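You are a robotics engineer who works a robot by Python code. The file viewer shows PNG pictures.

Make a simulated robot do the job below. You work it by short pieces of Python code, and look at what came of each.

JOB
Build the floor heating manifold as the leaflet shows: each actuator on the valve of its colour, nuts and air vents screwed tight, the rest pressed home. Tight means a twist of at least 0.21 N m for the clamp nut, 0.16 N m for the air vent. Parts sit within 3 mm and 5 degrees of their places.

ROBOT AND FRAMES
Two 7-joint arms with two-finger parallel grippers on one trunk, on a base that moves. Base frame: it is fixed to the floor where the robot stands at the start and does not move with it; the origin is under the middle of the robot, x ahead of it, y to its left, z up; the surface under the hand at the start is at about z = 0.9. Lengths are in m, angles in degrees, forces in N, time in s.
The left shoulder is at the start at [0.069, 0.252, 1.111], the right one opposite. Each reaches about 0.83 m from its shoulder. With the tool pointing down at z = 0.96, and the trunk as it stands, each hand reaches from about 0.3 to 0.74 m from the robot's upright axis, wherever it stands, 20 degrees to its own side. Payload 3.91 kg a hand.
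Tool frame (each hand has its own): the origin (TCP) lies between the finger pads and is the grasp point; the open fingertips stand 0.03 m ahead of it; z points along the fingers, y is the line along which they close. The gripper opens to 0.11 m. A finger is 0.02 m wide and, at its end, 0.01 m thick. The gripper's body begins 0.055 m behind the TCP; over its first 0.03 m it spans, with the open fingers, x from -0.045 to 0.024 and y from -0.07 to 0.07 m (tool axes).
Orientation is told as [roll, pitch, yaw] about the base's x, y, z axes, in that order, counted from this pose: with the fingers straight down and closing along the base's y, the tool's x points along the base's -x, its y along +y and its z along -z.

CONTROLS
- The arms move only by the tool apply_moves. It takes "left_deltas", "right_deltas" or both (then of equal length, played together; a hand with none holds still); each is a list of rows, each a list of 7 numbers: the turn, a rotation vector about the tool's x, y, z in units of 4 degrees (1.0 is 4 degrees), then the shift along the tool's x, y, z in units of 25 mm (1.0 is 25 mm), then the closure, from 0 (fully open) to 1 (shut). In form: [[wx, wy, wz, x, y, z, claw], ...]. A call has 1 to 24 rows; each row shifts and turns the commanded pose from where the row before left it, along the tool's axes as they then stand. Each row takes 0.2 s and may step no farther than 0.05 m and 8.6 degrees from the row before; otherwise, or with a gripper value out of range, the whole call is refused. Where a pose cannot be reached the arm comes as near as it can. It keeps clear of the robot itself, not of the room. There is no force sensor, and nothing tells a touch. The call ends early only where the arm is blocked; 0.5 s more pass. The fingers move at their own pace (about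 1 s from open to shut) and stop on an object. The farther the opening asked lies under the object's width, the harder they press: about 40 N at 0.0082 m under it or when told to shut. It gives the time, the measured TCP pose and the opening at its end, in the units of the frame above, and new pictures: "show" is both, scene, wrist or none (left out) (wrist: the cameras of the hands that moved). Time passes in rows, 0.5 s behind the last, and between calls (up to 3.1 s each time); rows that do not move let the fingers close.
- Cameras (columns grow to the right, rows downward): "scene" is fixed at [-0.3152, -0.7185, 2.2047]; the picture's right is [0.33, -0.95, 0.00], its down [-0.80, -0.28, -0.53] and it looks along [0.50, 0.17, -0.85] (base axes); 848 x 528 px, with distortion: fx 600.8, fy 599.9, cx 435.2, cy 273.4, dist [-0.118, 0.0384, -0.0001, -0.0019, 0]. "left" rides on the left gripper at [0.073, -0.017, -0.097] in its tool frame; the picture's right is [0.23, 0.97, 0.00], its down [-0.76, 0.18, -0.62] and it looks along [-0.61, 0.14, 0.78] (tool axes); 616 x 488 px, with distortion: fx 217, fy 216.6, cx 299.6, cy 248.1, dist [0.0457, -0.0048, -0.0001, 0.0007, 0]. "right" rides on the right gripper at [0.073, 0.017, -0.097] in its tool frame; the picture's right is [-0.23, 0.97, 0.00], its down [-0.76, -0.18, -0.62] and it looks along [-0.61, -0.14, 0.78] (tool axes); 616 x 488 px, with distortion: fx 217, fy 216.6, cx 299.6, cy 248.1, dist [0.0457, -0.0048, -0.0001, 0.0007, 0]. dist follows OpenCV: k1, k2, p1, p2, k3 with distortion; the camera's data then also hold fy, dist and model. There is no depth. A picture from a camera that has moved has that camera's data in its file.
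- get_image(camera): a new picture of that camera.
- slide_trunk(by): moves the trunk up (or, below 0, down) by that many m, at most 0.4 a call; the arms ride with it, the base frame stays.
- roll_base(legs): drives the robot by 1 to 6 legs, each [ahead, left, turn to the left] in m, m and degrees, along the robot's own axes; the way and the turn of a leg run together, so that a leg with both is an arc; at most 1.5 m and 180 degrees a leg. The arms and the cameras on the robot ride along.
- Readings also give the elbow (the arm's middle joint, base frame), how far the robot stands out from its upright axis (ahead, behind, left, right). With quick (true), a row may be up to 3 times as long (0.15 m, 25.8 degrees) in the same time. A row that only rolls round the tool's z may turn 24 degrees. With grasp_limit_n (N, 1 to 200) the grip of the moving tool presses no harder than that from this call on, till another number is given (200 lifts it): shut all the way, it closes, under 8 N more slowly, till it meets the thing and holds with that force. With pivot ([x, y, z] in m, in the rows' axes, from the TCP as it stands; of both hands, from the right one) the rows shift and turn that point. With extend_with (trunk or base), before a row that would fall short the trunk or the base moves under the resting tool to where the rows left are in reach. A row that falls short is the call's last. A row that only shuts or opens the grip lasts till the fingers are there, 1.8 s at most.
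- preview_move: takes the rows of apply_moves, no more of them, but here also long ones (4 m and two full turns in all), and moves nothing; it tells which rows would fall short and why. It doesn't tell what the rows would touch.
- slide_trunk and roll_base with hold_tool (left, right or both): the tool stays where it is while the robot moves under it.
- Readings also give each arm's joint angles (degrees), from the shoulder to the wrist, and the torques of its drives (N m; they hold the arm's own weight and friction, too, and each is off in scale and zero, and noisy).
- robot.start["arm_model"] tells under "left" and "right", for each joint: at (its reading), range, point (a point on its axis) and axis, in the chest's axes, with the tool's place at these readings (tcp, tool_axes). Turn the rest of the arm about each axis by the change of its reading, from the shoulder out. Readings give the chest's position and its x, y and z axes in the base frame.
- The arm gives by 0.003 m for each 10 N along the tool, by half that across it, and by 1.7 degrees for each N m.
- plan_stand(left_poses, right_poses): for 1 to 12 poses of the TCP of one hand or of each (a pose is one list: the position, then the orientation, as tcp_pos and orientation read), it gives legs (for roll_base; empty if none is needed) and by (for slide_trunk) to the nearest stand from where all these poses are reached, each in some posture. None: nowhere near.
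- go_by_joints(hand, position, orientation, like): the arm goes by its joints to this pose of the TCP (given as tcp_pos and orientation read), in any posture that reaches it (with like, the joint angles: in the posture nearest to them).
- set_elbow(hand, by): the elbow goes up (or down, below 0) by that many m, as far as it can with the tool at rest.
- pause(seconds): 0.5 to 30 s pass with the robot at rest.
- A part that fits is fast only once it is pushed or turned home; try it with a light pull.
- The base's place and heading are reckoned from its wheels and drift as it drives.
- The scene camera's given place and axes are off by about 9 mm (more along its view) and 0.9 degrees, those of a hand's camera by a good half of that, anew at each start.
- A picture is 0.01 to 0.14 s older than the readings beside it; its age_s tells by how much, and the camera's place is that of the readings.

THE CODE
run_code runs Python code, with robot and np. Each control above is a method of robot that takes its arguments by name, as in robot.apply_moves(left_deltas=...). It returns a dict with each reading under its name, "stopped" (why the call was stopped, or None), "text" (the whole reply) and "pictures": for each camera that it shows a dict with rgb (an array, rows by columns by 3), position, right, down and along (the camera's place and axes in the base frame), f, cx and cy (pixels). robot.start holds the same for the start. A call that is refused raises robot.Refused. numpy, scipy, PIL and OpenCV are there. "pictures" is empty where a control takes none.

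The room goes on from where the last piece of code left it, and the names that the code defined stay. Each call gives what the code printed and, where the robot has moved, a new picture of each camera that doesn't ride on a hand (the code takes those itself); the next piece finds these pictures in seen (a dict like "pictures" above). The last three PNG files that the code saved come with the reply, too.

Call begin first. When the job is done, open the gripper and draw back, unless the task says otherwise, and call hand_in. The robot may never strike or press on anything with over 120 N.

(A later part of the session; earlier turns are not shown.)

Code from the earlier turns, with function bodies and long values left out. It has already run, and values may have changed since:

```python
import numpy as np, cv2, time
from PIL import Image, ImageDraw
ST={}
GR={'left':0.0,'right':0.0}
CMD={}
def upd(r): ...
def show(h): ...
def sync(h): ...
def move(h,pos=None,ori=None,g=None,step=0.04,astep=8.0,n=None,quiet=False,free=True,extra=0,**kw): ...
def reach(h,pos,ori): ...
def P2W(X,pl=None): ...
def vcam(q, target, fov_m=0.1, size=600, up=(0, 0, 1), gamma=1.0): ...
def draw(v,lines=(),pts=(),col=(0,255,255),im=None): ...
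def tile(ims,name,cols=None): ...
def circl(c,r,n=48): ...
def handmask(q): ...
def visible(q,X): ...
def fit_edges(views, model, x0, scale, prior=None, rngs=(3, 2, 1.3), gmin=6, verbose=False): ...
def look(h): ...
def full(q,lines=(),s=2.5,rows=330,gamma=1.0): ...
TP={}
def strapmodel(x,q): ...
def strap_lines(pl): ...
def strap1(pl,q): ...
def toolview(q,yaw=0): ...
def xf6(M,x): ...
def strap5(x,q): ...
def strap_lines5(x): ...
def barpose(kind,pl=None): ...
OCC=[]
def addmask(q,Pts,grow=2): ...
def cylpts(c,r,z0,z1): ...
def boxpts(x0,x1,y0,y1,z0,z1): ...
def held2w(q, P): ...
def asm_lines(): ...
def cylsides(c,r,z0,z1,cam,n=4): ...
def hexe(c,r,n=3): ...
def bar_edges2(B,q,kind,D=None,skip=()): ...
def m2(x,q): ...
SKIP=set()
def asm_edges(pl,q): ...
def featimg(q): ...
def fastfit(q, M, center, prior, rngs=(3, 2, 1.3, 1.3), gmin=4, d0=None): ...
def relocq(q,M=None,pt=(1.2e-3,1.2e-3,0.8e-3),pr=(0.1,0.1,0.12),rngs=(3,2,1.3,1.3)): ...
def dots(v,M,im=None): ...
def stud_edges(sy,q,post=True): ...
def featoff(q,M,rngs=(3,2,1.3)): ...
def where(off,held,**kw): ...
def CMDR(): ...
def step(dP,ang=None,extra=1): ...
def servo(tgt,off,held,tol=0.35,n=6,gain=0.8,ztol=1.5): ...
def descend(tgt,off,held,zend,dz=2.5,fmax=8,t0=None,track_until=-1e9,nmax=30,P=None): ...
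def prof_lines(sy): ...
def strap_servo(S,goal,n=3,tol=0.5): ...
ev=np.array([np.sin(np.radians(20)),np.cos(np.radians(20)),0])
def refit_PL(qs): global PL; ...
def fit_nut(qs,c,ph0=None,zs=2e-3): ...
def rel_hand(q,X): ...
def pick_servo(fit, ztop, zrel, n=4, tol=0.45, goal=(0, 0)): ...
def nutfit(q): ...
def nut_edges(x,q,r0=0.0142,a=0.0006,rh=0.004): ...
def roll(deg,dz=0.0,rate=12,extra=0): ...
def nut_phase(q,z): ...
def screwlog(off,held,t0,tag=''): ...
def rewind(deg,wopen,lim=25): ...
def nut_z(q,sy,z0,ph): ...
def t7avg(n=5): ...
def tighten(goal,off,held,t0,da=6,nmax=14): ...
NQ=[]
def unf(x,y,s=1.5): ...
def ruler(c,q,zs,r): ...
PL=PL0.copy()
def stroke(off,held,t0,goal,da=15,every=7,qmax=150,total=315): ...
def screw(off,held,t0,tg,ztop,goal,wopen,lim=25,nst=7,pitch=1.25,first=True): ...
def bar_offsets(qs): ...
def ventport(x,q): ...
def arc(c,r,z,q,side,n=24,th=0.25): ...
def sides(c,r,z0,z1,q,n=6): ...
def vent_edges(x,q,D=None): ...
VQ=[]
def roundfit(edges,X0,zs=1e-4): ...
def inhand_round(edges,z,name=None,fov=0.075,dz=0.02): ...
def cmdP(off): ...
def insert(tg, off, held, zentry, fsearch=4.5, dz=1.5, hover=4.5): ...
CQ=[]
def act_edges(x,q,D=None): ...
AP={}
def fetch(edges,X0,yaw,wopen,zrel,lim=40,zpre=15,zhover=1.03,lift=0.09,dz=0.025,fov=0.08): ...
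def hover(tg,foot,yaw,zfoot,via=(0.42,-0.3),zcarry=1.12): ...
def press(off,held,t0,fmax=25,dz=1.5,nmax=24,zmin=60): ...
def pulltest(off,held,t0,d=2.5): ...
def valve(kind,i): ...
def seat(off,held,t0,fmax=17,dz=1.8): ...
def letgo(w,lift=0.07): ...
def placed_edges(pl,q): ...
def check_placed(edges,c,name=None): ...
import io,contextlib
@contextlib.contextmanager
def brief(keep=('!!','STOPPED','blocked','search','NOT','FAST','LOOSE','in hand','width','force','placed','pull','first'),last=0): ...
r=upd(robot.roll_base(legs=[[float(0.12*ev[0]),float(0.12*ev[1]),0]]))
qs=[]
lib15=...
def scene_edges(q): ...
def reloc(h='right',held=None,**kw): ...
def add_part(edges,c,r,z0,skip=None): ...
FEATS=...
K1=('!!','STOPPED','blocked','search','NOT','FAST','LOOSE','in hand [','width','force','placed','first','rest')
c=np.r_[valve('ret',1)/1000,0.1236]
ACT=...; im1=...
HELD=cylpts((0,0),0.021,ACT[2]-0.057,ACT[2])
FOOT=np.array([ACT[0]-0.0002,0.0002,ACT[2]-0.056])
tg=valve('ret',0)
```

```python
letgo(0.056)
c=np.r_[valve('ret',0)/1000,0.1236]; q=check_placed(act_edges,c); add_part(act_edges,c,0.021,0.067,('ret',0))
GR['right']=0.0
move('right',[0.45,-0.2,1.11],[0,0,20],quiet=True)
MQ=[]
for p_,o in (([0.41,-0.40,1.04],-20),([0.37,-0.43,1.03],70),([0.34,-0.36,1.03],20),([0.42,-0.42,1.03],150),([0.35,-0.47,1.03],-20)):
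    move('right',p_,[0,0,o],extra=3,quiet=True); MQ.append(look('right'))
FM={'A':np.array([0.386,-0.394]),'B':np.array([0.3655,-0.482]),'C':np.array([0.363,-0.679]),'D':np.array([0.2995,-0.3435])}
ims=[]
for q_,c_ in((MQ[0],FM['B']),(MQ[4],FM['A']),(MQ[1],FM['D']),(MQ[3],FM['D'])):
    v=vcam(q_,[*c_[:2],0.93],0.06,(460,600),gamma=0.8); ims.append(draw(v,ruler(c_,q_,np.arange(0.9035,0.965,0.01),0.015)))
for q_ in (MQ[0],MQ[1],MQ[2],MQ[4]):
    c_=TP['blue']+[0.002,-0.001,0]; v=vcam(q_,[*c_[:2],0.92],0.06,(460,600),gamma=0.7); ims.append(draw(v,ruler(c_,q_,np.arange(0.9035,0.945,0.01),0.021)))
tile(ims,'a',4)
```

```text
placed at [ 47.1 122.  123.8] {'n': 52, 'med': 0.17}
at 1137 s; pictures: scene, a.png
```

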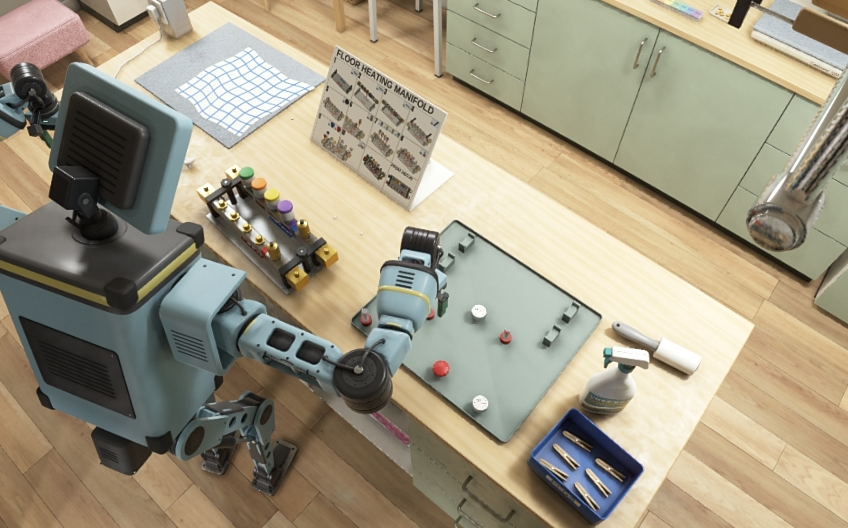

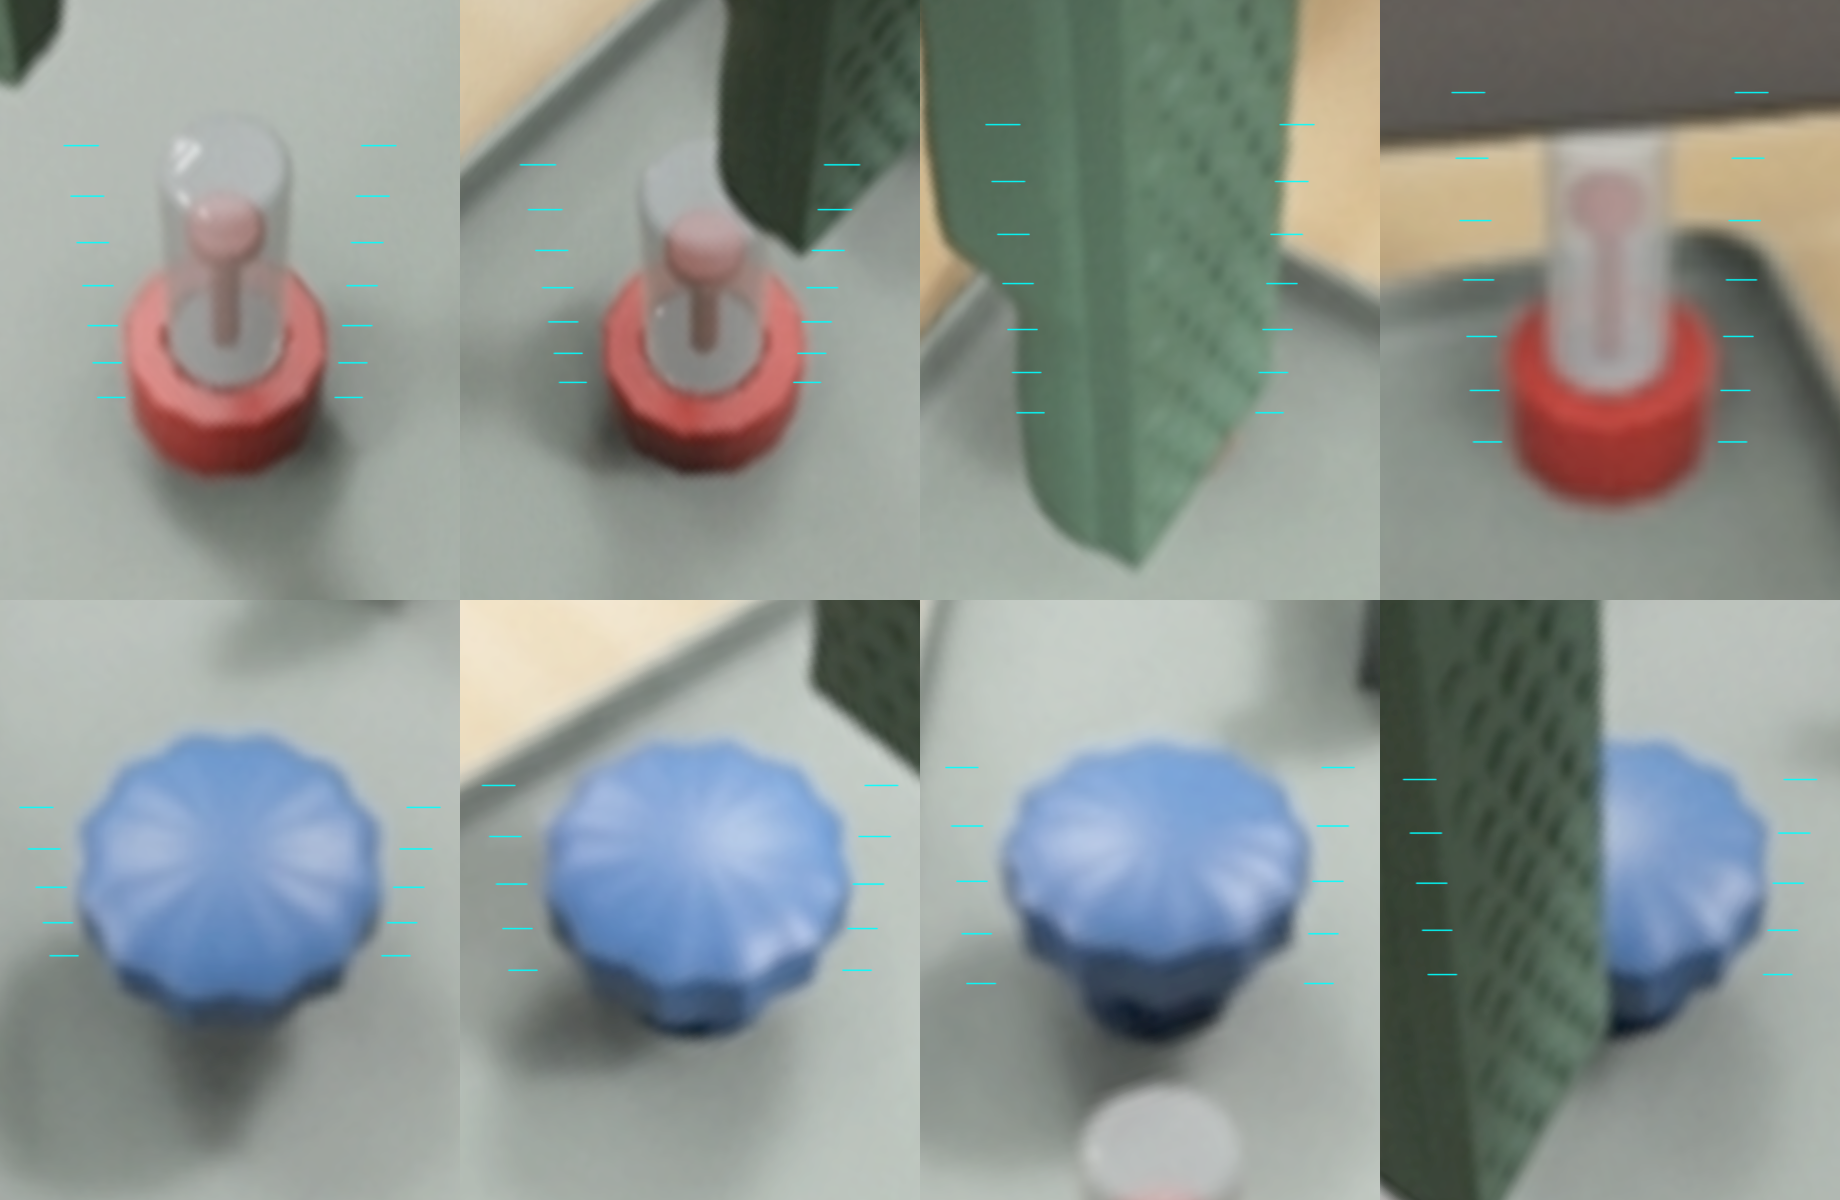

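```python
FD=[0.0133,-0.001,0.0083,0.0133,-0.016,0.0047,0.020]
def fm_edges(x,q,D=None):
    rt,zt,ri,rb,zb,rf,zf=FD if D is None else D; z=x[2]
    far=arc(x,rt,z+zt,q,1,36,0.0); d=np.array(x[:2])-q['position'][:2]; d/=np.linalg.norm(d)
    far[:,6]*=np.abs((far[:,:2]-x[:2])@[-d[1],d[0]])>0.0098
    return np.vstack([far,arc(x,ri,z,q,-1,24,0.2),sides(x,rb,z-0.014,z-0.003,q,4),arc(x,rb-0.0002,z+zb,q,-1,36,0.3),arc(x,rf,z+zf,q,1,16,0.0)])
x0=[]
for k in 'ABD':
    x,info=fit_edges(MQ,fm_edges,np.r_[FM[k],0.9195],[1e-3]*3,prior=[5e-3,5e-3,5e-4],rngs=(5,3,2)); print(k,x,info); x0+=list(x)
x,info=fit_edges(MQ,lambda x,q:np.vstack([fm_edges(x[3*i:3*i+3],q,x[9:]) for i in range(3)]),np.r_[x0,FD],[1e-3]*16,prior=[3e-3,3e-3,1e-3]*3+[2e-3]*7,rngs=(2.5,1.5)); print(x[:9].reshape(3,3),x[9:]*1000,info)
FD=list(x[9:]); zf=x[2:9:3].mean()
for i,k in enumerate('ABD'): FM[k]=np.r_[x[3*i:3*i+2],zf]
FM['C'],info=fit_edges(NQ+VQ+CQ,fm_edges,np.r_[FM['C'][:2],zf],[1e-3]*3,prior=[5e-3,5e-3,2e-4],rngs=(5,3,2)); print(FM['C'],info)
ims=[]
for q_,k in((MQ[0],'B'),(MQ[4],'A'),(MQ[2],'D'),(NQ[2],'C')):
    v=vcam(q_,FM[k]+[0,0,0.005],0.06,(460,500),gamma=0.8); ims.append(dots(v,fm_edges(FM[k],q_)))
tile(ims,'a')
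```

```text
A [ 0.3861 -0.3963  0.9201] {'n': 236, 'med': 0.6}
B [ 0.3659 -0.4832  0.92  ] {'n': 227, 'med': 0.79}
D [ 0.2986 -0.343   0.92  ] {'n': 86, 'med': 0.31}
[[ 0.3859 -0.3962  0.9194]
 [ 0.3656 -0.4834  0.9195]
 [ 0.2984 -0.343   0.9198]] [ 13.6476   0.5002   7.7937  13.5779 -16.3948   6.9508  16.7339] {'n': 540, 'med': 0.26}
[ 0.3636 -0.6804  0.9189] {'n': 365, 'med': 0.45}
at 1137 s; pictures: a.png
```

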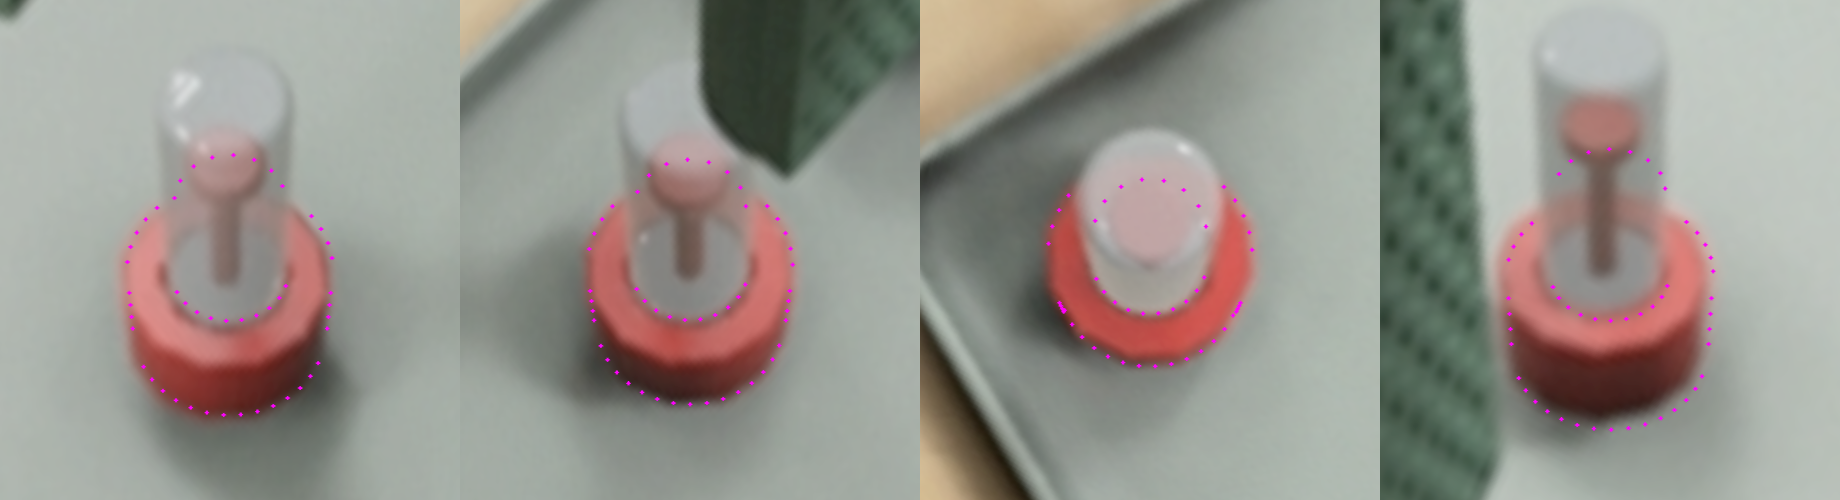

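```python
import inspect
print(len(MQ),[q['position'].round(3) for q in MQ])
def fm_edges(x,q,D=None):
    rt,zt,ri,rb,zb=(FD if D is None else D)[:5]; z=x[2]
    far=arc(x,rt,z+zt,q,1,36,0.0); d=np.array(x[:2])-q['position'][:2]; d/=np.linalg.norm(d)
    far[:,6]*=np.abs((far[:,:2]-x[:2])@[-d[1],d[0]])>0.0098
    return np.vstack([far,arc(x,ri,z,q,-1,24,0.2),sides(x,rb,z-0.014,z-0.003,q,4),arc(x,rb-0.0002,z+zb,q,-1,36,0.3)])
ims=[]
for k in 'ABCD':
    vs=[q for q in MQ if visible(q,np.array([FM[k]]))[0]]
    x,info=fit_edges(vs,fm_edges,FM[k],[1e-3]*3,prior=[3e-3,3e-3,1e-3],rngs=(3,2,1.3))
    print(k,len(vs),x.round(4),info)
    vs.sort(key=lambda q:np.linalg.norm(q['position']-x))
    for q in vs[:3]:
        v=vcam(q,x+[0,0,0.005],0.08,400); ims.append(dots(v,fm_edges(x,q)))
tile(ims,'a',4)
```

```text
5 [array([ 0.358, -0.361,  1.126]), array([ 0.328, -0.482,  1.117]), array([ 0.273, -0.362,  1.117]), array([ 0.465, -0.47 ,  1.118]), array([ 0.298, -0.428,  1.117])]
A 5 [ 0.3859 -0.3961  0.9194] {'n': 204, 'med': 0.22}
B 5 [ 0.3656 -0.4834  0.9195] {'n': 204, 'med': 0.25}
C 1 [ 0.3635 -0.6831  0.9182] {'n': 43, 'med': 0.11}
D 2 [ 0.2984 -0.343   0.9198] {'n': 82, 'med': 0.19}
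at 1137 s; pictures: a.png
```

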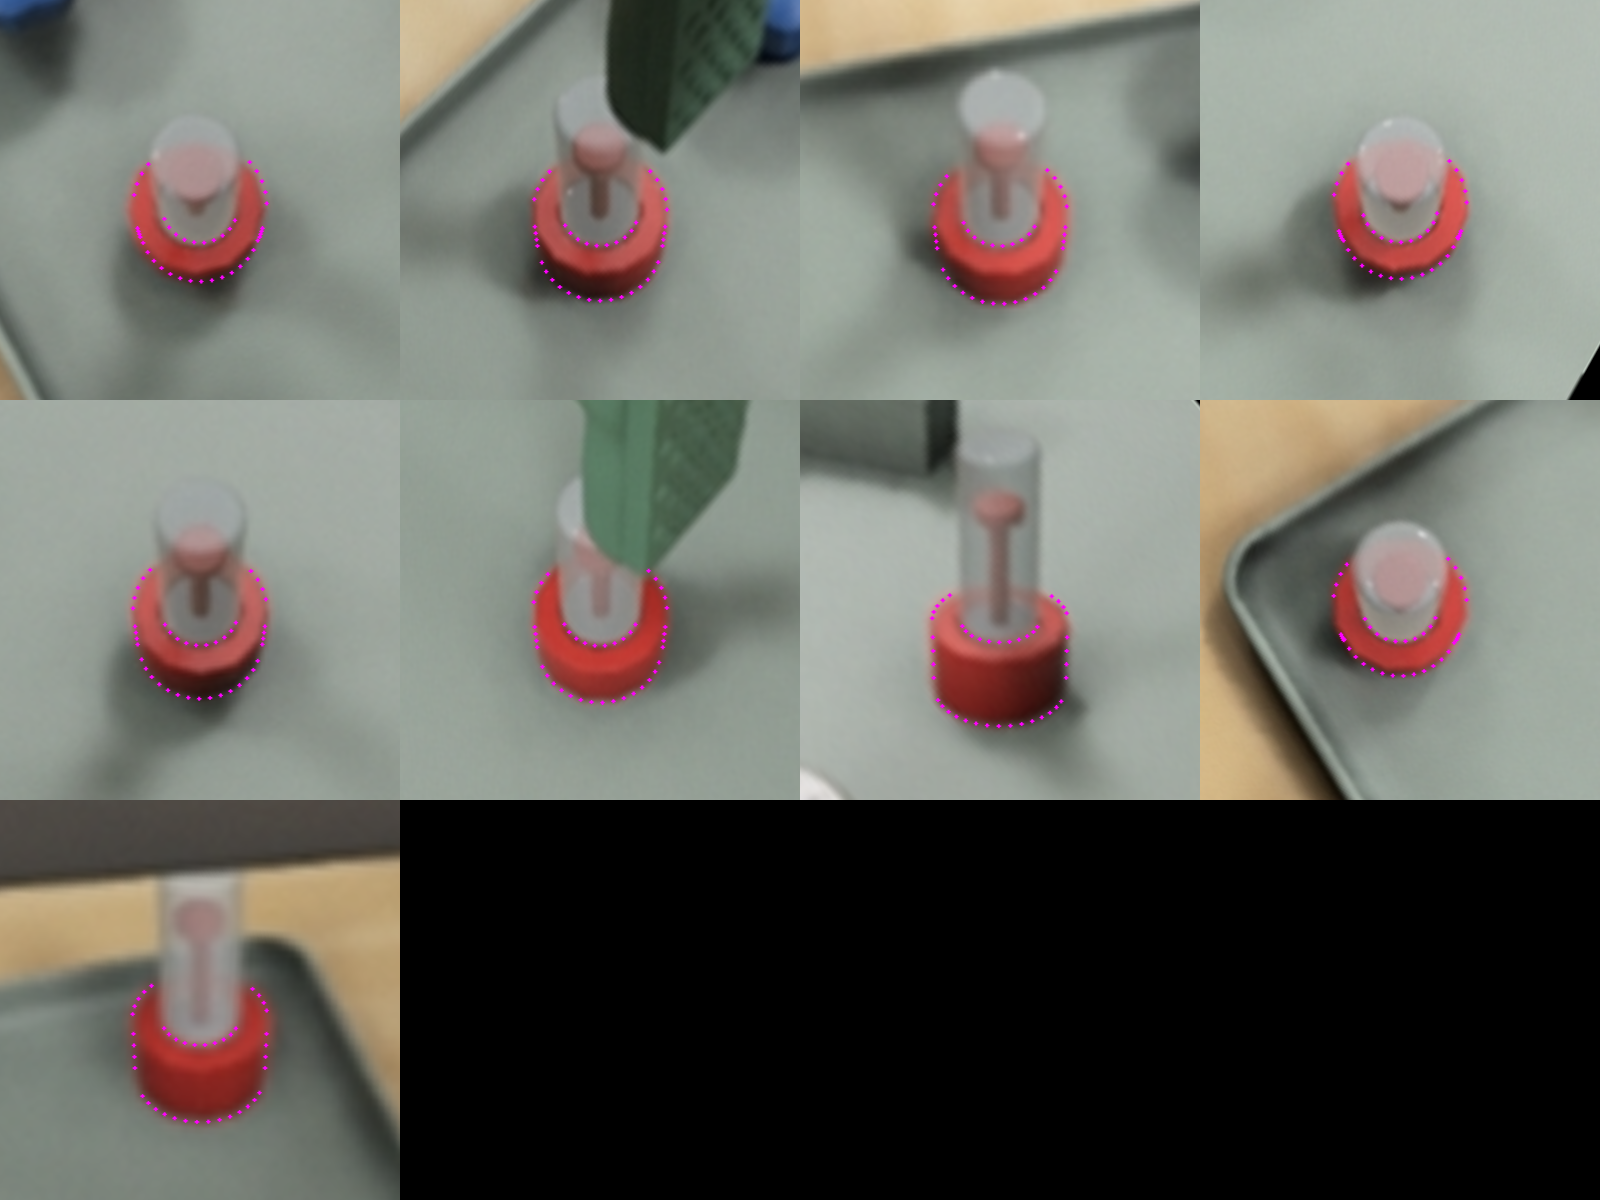

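```python
ims=[]
for k,idx in (('A',2),('B',1),('B',3),('C',0),('A',3),('A',4)):
    x=FM[k]; vs=[q for q in MQ if visible(q,np.array([x]))[0]]; vs.sort(key=lambda q:np.linalg.norm(q['position']-x)); q=vs[min(idx,len(vs)-1)]
    if k=='C': x=np.array([0.3635,-0.6831,0.9182])
    v=vcam(q,x+[0,0,0.012],0.08,520)
    ims.append(draw(v,[circl((x[0],x[1],x[2]+dz),0.008) for dz in (0,0.0315,0.04)]))
tile(ims,'a',3)
```

```text
at 1137 s; pictures: a.png
```

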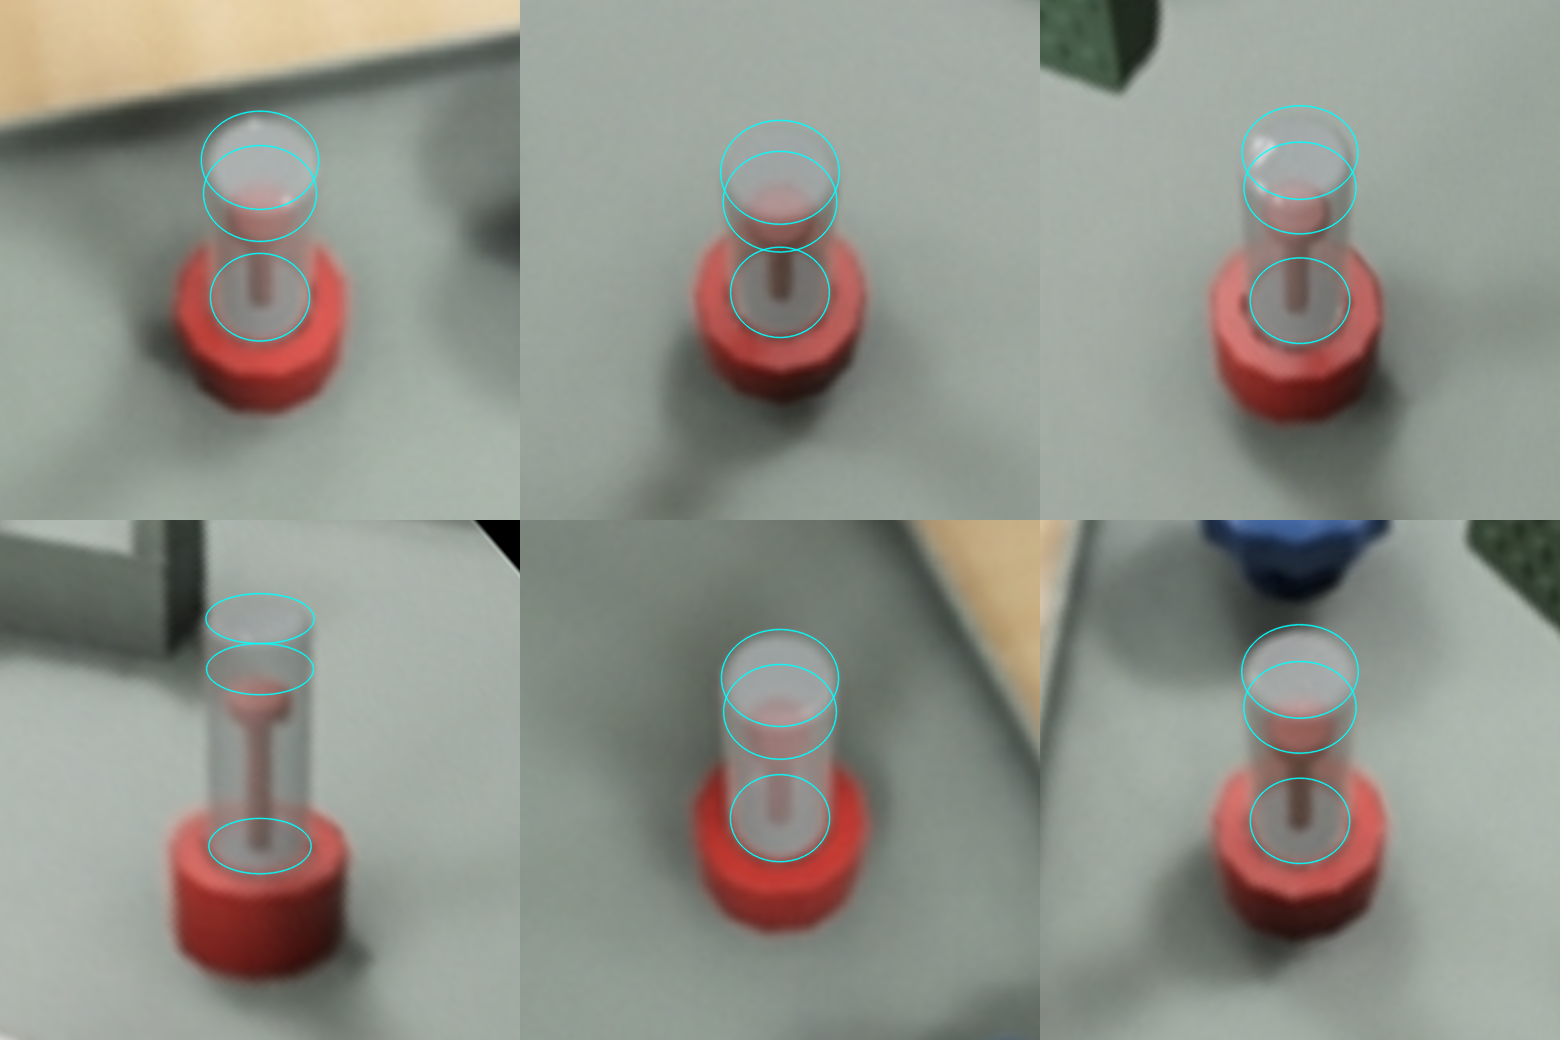

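```python
FM['C']=np.array([0.3636,-0.6815,0.9195])
for k in FM: FM[k][2]=0.9195
for i in range(4):
    T=P2W([*(np.array(valve('flow',i))/1000),0.1156]); print(i,valve('flow',i),T.round(3),reach('right',T,[0,0,PL[3]+90])[0])
show('right')
X,im=fetch(fm_edges,FM['A'],-20,0.036,32,lim=15,dz=0.01,fov=0.08)
print(X); tile([im],'a',1)
```

```text
0 [-48.4076 121.5411] [0.47 0.14 1.02] True
1 [-48.3392  65.5411] [0.446 0.089 1.02 ] True
2 [-48.2708   9.5411] [0.422 0.038 1.02 ] True
3 [-48.2024 -46.4588] [ 0.398 -0.012  1.02 ] True
right pos [ 0.3495 -0.4696  1.0297] ori [-0.1, 0.0, -20.0] w 0.11 q [97.2, 103.8, -73.4, 109.1, 94.0, -91.7, 25.8] t 1137.1
first look [ 0.3862 -0.396   0.9195] {'n': 42, 'med': 0.14}
 part in hand frame [   1.8    0.5 -110.3] [ 0.3862 -0.3961  0.9195] 42 0.13
 part in hand frame [ -2.2   0.7 -34.2] [ 0.3857 -0.396   0.9195] 41 0.21
 part in hand frame [  0.5  -0.3 -34. ] [ 0.3858 -0.3964  0.9195] 41 0.26
 part in hand frame [  0.5  -0.3 -34. ] [ 0.3858 -0.3964  0.9195] 41 0.26
 part in hand frame [ -0.6   0.1 -32.4] [ 0.3856 -0.396   0.9195] 41 0.24
 part in hand frame [ -0.2  -0.6 -32. ] [ 0.385  -0.3961  0.9195] 40 0.32
 part in hand frame [ -0.3   0.2 -33. ] [ 0.3851 -0.396   0.9195] 39 0.25
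 part in hand frame [  0.8   0.  -31.6] [ 0.386  -0.3955  0.9195] 40 0.26
force [-0.96 -0.25 -0.72]
width 0.0151
in hand [  0.96  -0.17 -31.62] {'n': 18, 'med': 0.36} with tilt [  0.26  -0.04 -31.62] -2.93 {'n': 18, 'med': 0.19}
[ 0.001  -0.0002 -0.0316]
at 1149 s; pictures: scene, a.png
```

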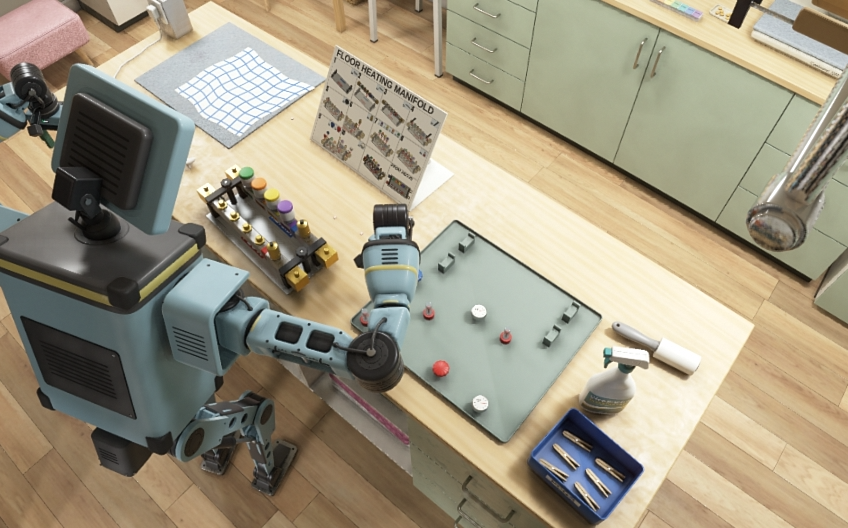

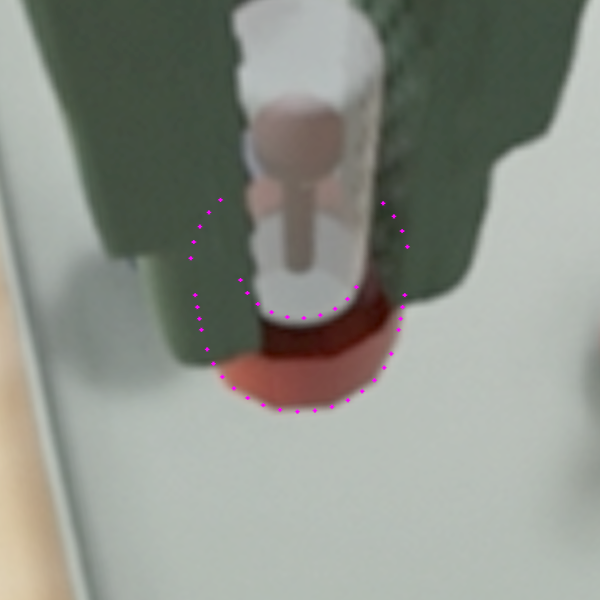

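```python
q=look('right'); t=toolview(q,0)
print(t['position'],t['tp'] if 'tp' in t else None)
ims=[]
for xx in (0.0003,0.001):
    c=np.array([xx,0,-0.0316]); v=vcam(t,c+[0,0,0.016],0.085,760,gamma=0.7)
    ims.append(draw(v,[circl(c+[0,0,0.0395],0.008),circl(c,0.0078),circl(c+[0,0,0.0005],0.0136),circl(c+[0,0,-0.0164],0.0134)]))
tile(ims,'a',2)
```

```text
[-0.0635  0.0214  0.0869] (array([0., 0., 0.]), array([[-1.,  0.,  0.],
       [ 0.,  1.,  0.],
       [ 0.,  0., -1.]]))
at 1149 s; pictures: a.png
```

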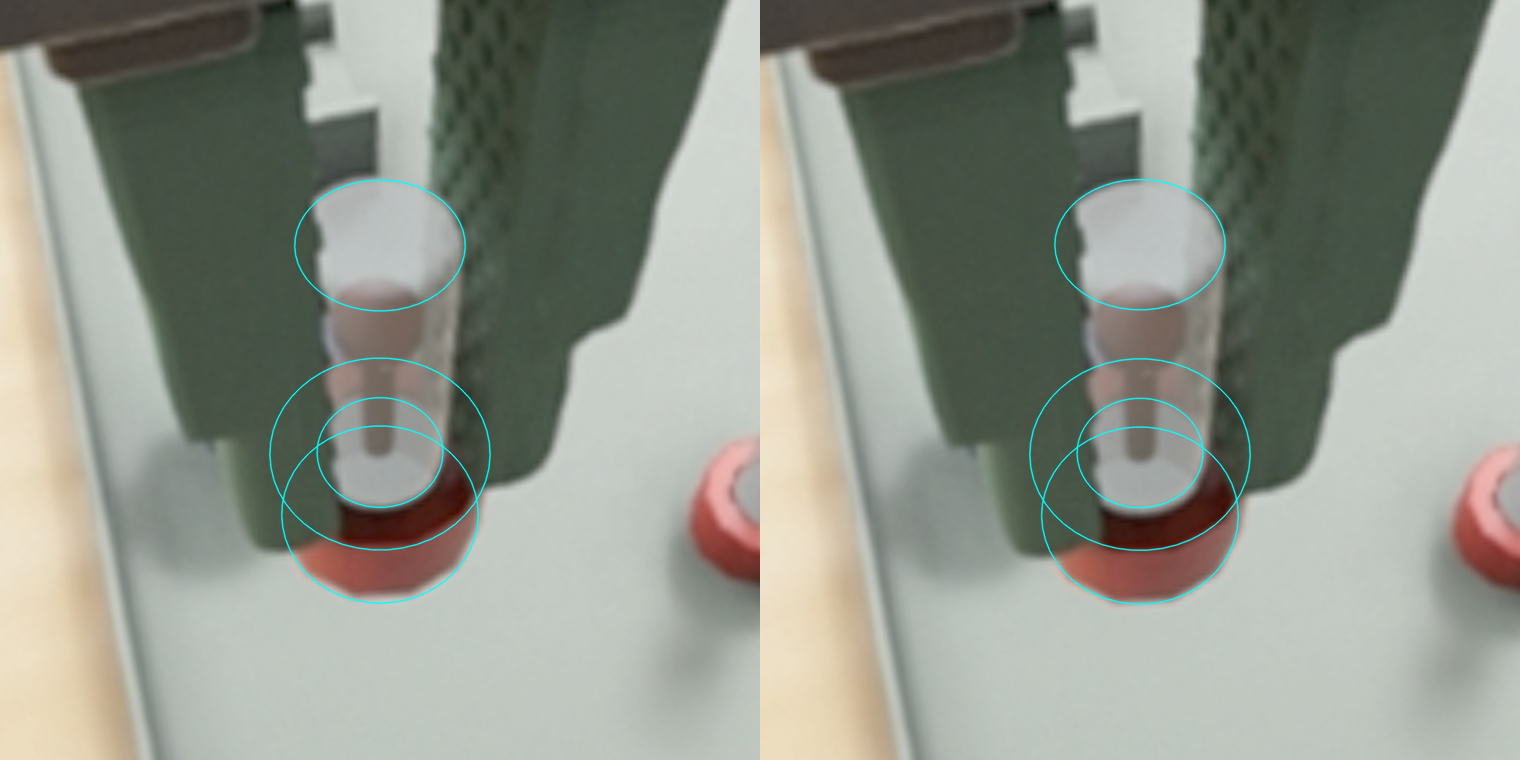

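```python
HELD=cylpts((0,0),0.0145,X[2]-0.017,X[2]+0.04)
FOOT=np.array([0.00045-0.0002,0.0002,X[2]-0.016])
tg=valve('flow',3); YAW=PL[3]+90
hover(tg,FOOT,YAW,98,via=(0.45,-0.22),zcarry=1.115)
q,P=servo([tg[0],tg[1],90],FOOT,HELD,tol=0.5,n=3)
Image.fromarray(full(q,asm_lines(),2.5)).save('a.png')
```

```text
right tgt [ 0.3985 -0.0125  1.0499] [ 0.   0.  64.6] err [ 1.3 -1.3  1.8] [-0.1 -0.2  0.1] w 0.0151 q [113  37 -81 127  97 -97  26]
 servo [-47.6 -46.2  98.6] ang [ 0.06 -0.15  0.04] [-0.4  0.2 -0.7] 109 0.3
 servo [-48.1 -46.8  89.4] ang [ 0.01 -0.06  0.05] [ 0.2  0.1 -0.2] 106 0.26
at 1156 s; pictures: scene, a.png
```

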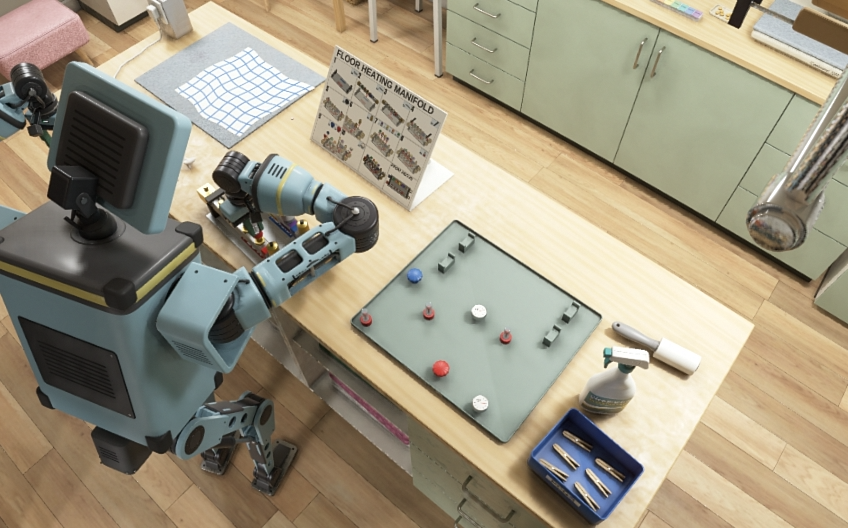

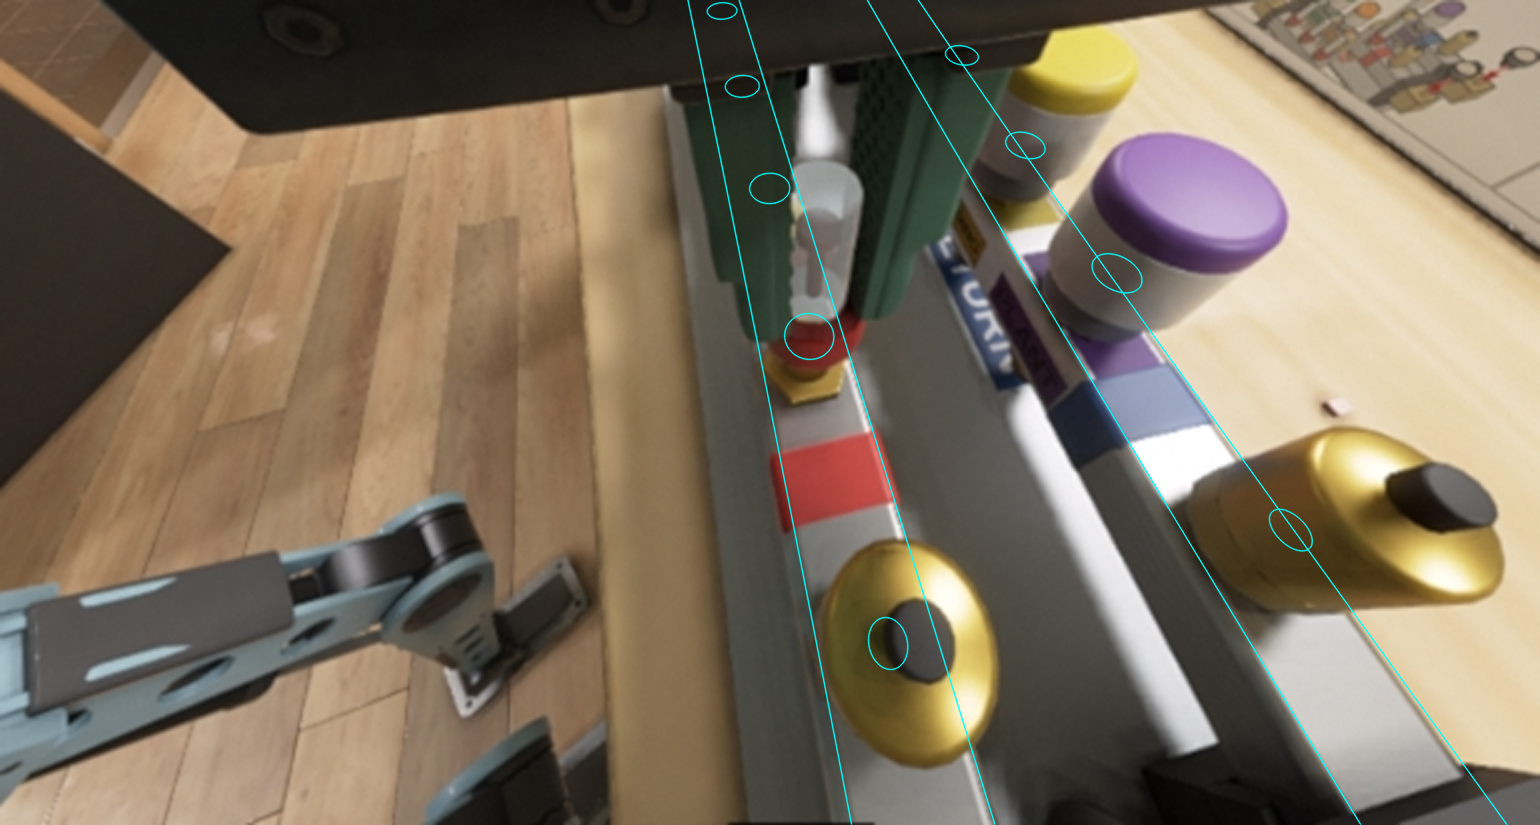

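```python
ok,P,t0=insert(tg,FOOT,HELD,81.3)
if ok: fast,P=seat(FOOT,HELD,t0,fmax=16)
q=reloc(held=HELD)
v=vcam(q,P2W([tg[0]/1000,tg[1]/1000,0.08]),0.08,700,gamma=0.7); tile([v['rgb']],'a',1)
```

```text
servo [-48.1 -46.8  89.4] ang [ 0.01 -0.06  0.06] [ 0.2  0.1 -0.2] 107 0.27
 servo [-48.1 -45.3  86.4] ang [-0.01 -0.12  0.05] [-0.2  0.7 -0. ] 108 0.28
 servo [-47.4 -46.   86.5] ang [-0.01 -0.19  0.01] [-0.1  0.6 -0. ] 106 0.27
 servo [-48.9 -46.3  85. ] ang [-0.07 -0.08  0.07] [ 0.2  1.  -0.3] 108 0.28
 servo [-48.3 -47.   85. ] ang [-0.01 -0.09  0.04] [-0.3  0.4 -0.7] 108 0.3
 down [-47.6 -45.7  84.2] cmdz 85.5 F [-1.9  1.5  0. ] ang [-0.03 -0.13  0.05] 109 0.3
 down [-48.7 -46.6  82.8] cmdz 84.0 F [-1.1  0.1 -0.3] ang [-0.02 -0.06  0.06] 108 0.29
 down [-47.6 -47.1  81.6] cmdz 82.5 F [-1.3  0.8  1.6] ang [ 0.09 -0.2  -0.03] 106 0.27
 down [-48.1 -46.5  80. ] cmdz 81.0 F [-1.3  1.8  2. ] ang [-0.06 -0.25  0.08] 106 0.28
 down [-48.4 -46.5  79. ] cmdz 79.5 F [-0.9  1.2  0.2] ang [-0.02 -0.11  0.04] 106 0.29
 down [-48.7 -46.6  77. ] cmdz 78.0 F [-1.2 -0.4 -0.2] ang [ 0.01 -0.16  0.04] 105 0.29
 press [-48.6 -46.6  75.1] cmdz 76.2 F [-0.2  2.7 -0.4] ang [-0.15 -0.07  0.03] 104 0.31
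 press [-48.7 -46.4  72.8] cmdz 74.4 F [-2.3  2.2 -0.5] ang [-0.14 -0.23  0.05] 106 0.28
 press [-48.7 -46.4  71.7] cmdz 72.6 F [-0.9  1.  -0. ] ang [-0.01 -0.27  0.07] 104 0.29
 press [-48.8 -46.4  70.5] cmdz 70.8 F [-1.7 -0.3 -0.3] ang [ 0.07 -0.36  0.01] 104 0.29
 press [-48.6 -46.5  68.6] cmdz 69.0 F [-1.2 -0.1 -0. ] ang [-0.03 -0.24  0.05] 104 0.3
 press [-48.4 -46.4  67.3] cmdz 67.2 F [-2.  -0.4 -0.4] ang [ 0.02 -0.34 -0.01] 104 0.3
 press [-48.5 -46.8  66.6] cmdz 65.4 F [-1.3  1.9 -4.5] ang [ 0.03 -0.31  0.04] 104 0.3
 press [-48.5 -46.7  66.6] cmdz 63.6 F [ -2.8   3.5 -10.7] ang [-0.05 -0.3   0.01] 106 0.33
 press [-48.4 -46.7  66.4] cmdz 61.8 F [ -2.    1.7 -11.3] ang [-0.03 -0.32  0.01] 105 0.33
 press [-48.5 -46.4  65.7] cmdz 60.0 F [ -0.8   1.6 -13.9] ang [ 0.12 -0.22  0.01] 105 0.33
 press [-48.3 -46.4  65.4] cmdz 58.2 F [ -0.7   2.4 -18.3] ang [ 0.22 -0.26  0.06] 105 0.33
rest q7 26.1 P [-48.5 -46.5  65.6] cmdz 63.7 F [ 0.5  3.1 -3.6] t7 -0.01 ang [ 0.16 -0.16  0.05] w 0.0151 [0.  0.7 0.2] 105
pull q7 26.1 P [-48.6 -46.5  65.7] cmdz 65.3 F [-1.5 -0.4 -2.2] t7 0.04 ang [ 0.17 -0.17  0.06] w 0.0151 [-0.   0.7 -0.3] 105
pull q7 26.0 P [-48.7 -46.5  65.9] cmdz 66.1 F [1.  1.7 0.4] t7 0.04 ang [ 0.15 -0.01  0.05] w 0.0151 [-0.   0.6 -0.4] 105
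pull q7 26.0 P [-48.7 -46.5  65.9] cmdz 66.9 F [0.1 2.2 2.4] t7 0.02 ang [0.12 0.02 0.03] w 0.0151 [-0.   0.2 -0.6] 103
pull q7 26.0 P [-48.8 -46.5  65.9] cmdz 67.7 F [0.1 1.6 2.7] t7 0.04 ang [0.08 0.02 0.02] w 0.0151 [-0.   0.2 -0.8] 105
press q7 25.7 P [-48.4 -46.4  65.5] cmdz 60.6 F [  1.4   3.2 -15.7] t7 0.07 ang [ 0.15 -0.02  0.08] w 0.0151 [0.3 0.3 1.3] 104
FAST [-48.5 -46.5  65.6]
at 1175 s; pictures: scene, a.png
```

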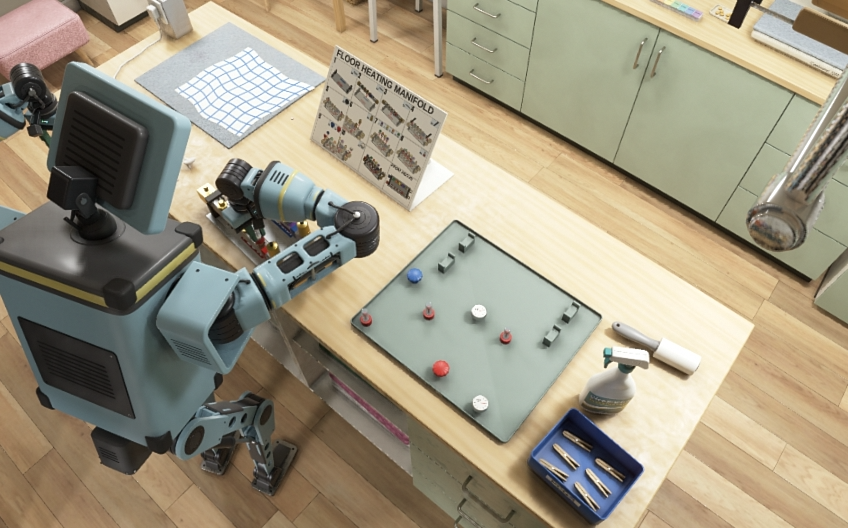

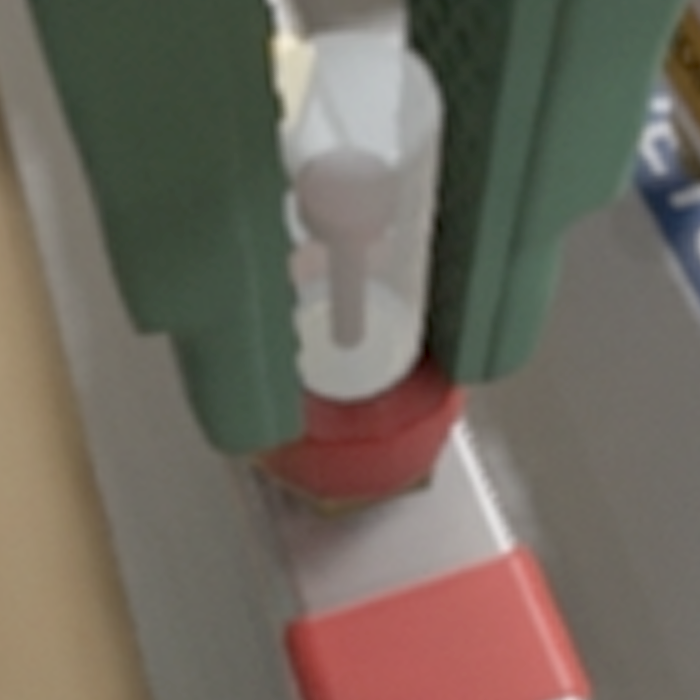

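```python
letgo(0.036,lift=0.07)
c=np.array([tg[0]/1000,tg[1]/1000,0.0833])
q=check_placed(fm_edges,c)
v=vcam(q,P2W(c+[0,0,0.01]),0.09,700,gamma=0.7); 
def add_fm(c,key):
    OCC.append(cylpts(c,0.0145,0.066,0.085)); j=len(OCC)-1
    OCC.append(cylpts(c,0.009,0.083,0.125))
    FEATS.append((fm_edges,np.array(c,float),len(OCC)-1)); SKIP.add(key)
tile([dots(v,fm_edges(P2W(c),q))],'a',1)
```

```text
placed at [-48.4 -46.6  84.2] {'n': 40, 'med': 0.29}
at 1177 s; pictures: scene, a.png
```

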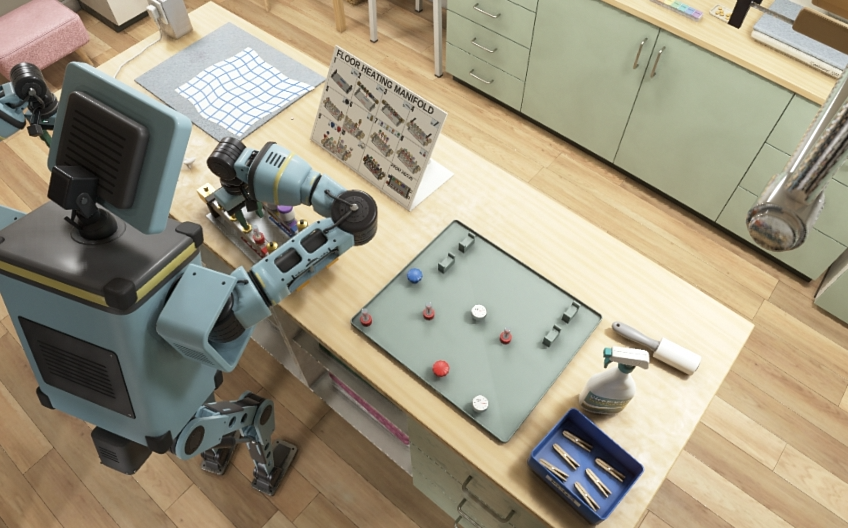

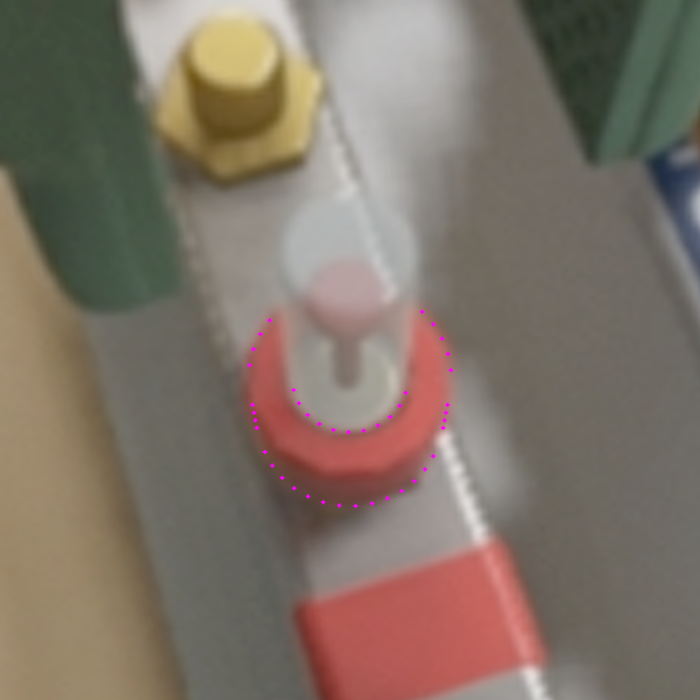

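```python
add_fm(np.array([tg[0]/1000,tg[1]/1000,0.0836]),('flow',3))
def fm_hand(x,q):
    z=x[2]
    return np.vstack([arc(x,FD[2],z,q,-1,48,0.3),arc(x,0.0132,z+0.0003,q,-1,36,0.5),arc(x,0.0131,z-0.0164,q,-1,36,0.5)])
def fm_cycle(k,i,yaw=-20):
    global HELD,FOOT,tg,X
    p=CMD['right'][0]
    move('right',[p[0],p[1],1.115],quiet=True)
    move('right',[0.45,-0.22,1.115],[0,0,30],quiet=True,step=0.035)
    move('right',[0.40,-0.36,1.10],[0,0,yaw],quiet=True,step=0.035)
    X,im=fetch(fm_edges,FM[k],yaw,0.036,32,lim=15,dz=0.01,fov=0.08)
    assert 0.014<ST['right_gripper_width']<0.0165
    X2,im2=inhand_round(fm_hand,X[2],dz=0.01,fov=0.08)
    HELD=cylpts((0,0),0.0145,X[2]-0.017,X[2]+0.04)
    FOOT=np.array([X2[0]-0.0002,0.0002,X[2]-0.016]); print('FOOT',FOOT)
    tg=valve('flow',i)
    hover(tg,FOOT,YAW,98,via=(0.45,-0.22),zcarry=1.115)
    return im2
with brief(keep=K1+('FOOT',),last=2):
    im2=fm_cycle('B',2)
    q,P=servo([tg[0],tg[1],90],FOOT,HELD,tol=0.5,n=3)
v=vcam(q,P2W([tg[0]/1000,tg[1]/1000,0.09]),0.12,600,gamma=0.7)
tile([im2,draw(v,asm_lines())],'a',2)
```

```text
first look [ 0.3657 -0.4844  0.9195] {'n': 42, 'med': 0.16}
force [ 0.16 -0.12  0.01]
width 0.0151
in hand [ -0.14  -0.19 -31.78] {'n': 19, 'med': 0.36} with tilt [ -0.99  -0.07 -31.8 ] -3.48 {'n': 19, 'med': 0.21}
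in hand [ -0.7   -0.15 -31.9 ] {'n': 32, 'med': 0.34} with tilt [ -0.83  -0.07 -31.92] -1.95 {'n': 30, 'med': 0.22}
FOOT [-0.0009  0.0002 -0.0478]
 servo [-47.6   9.3  91. ] ang [-0.04  0.11  0.16] [ 0.1  0.2 -0.1] 203 0.39
 servo [-49.2   9.2  90. ] ang [-0.09  0.09  0.15] [ 0.   0.3 -0.3] 200 0.37
at 1201 s; pictures: scene, a.png
```

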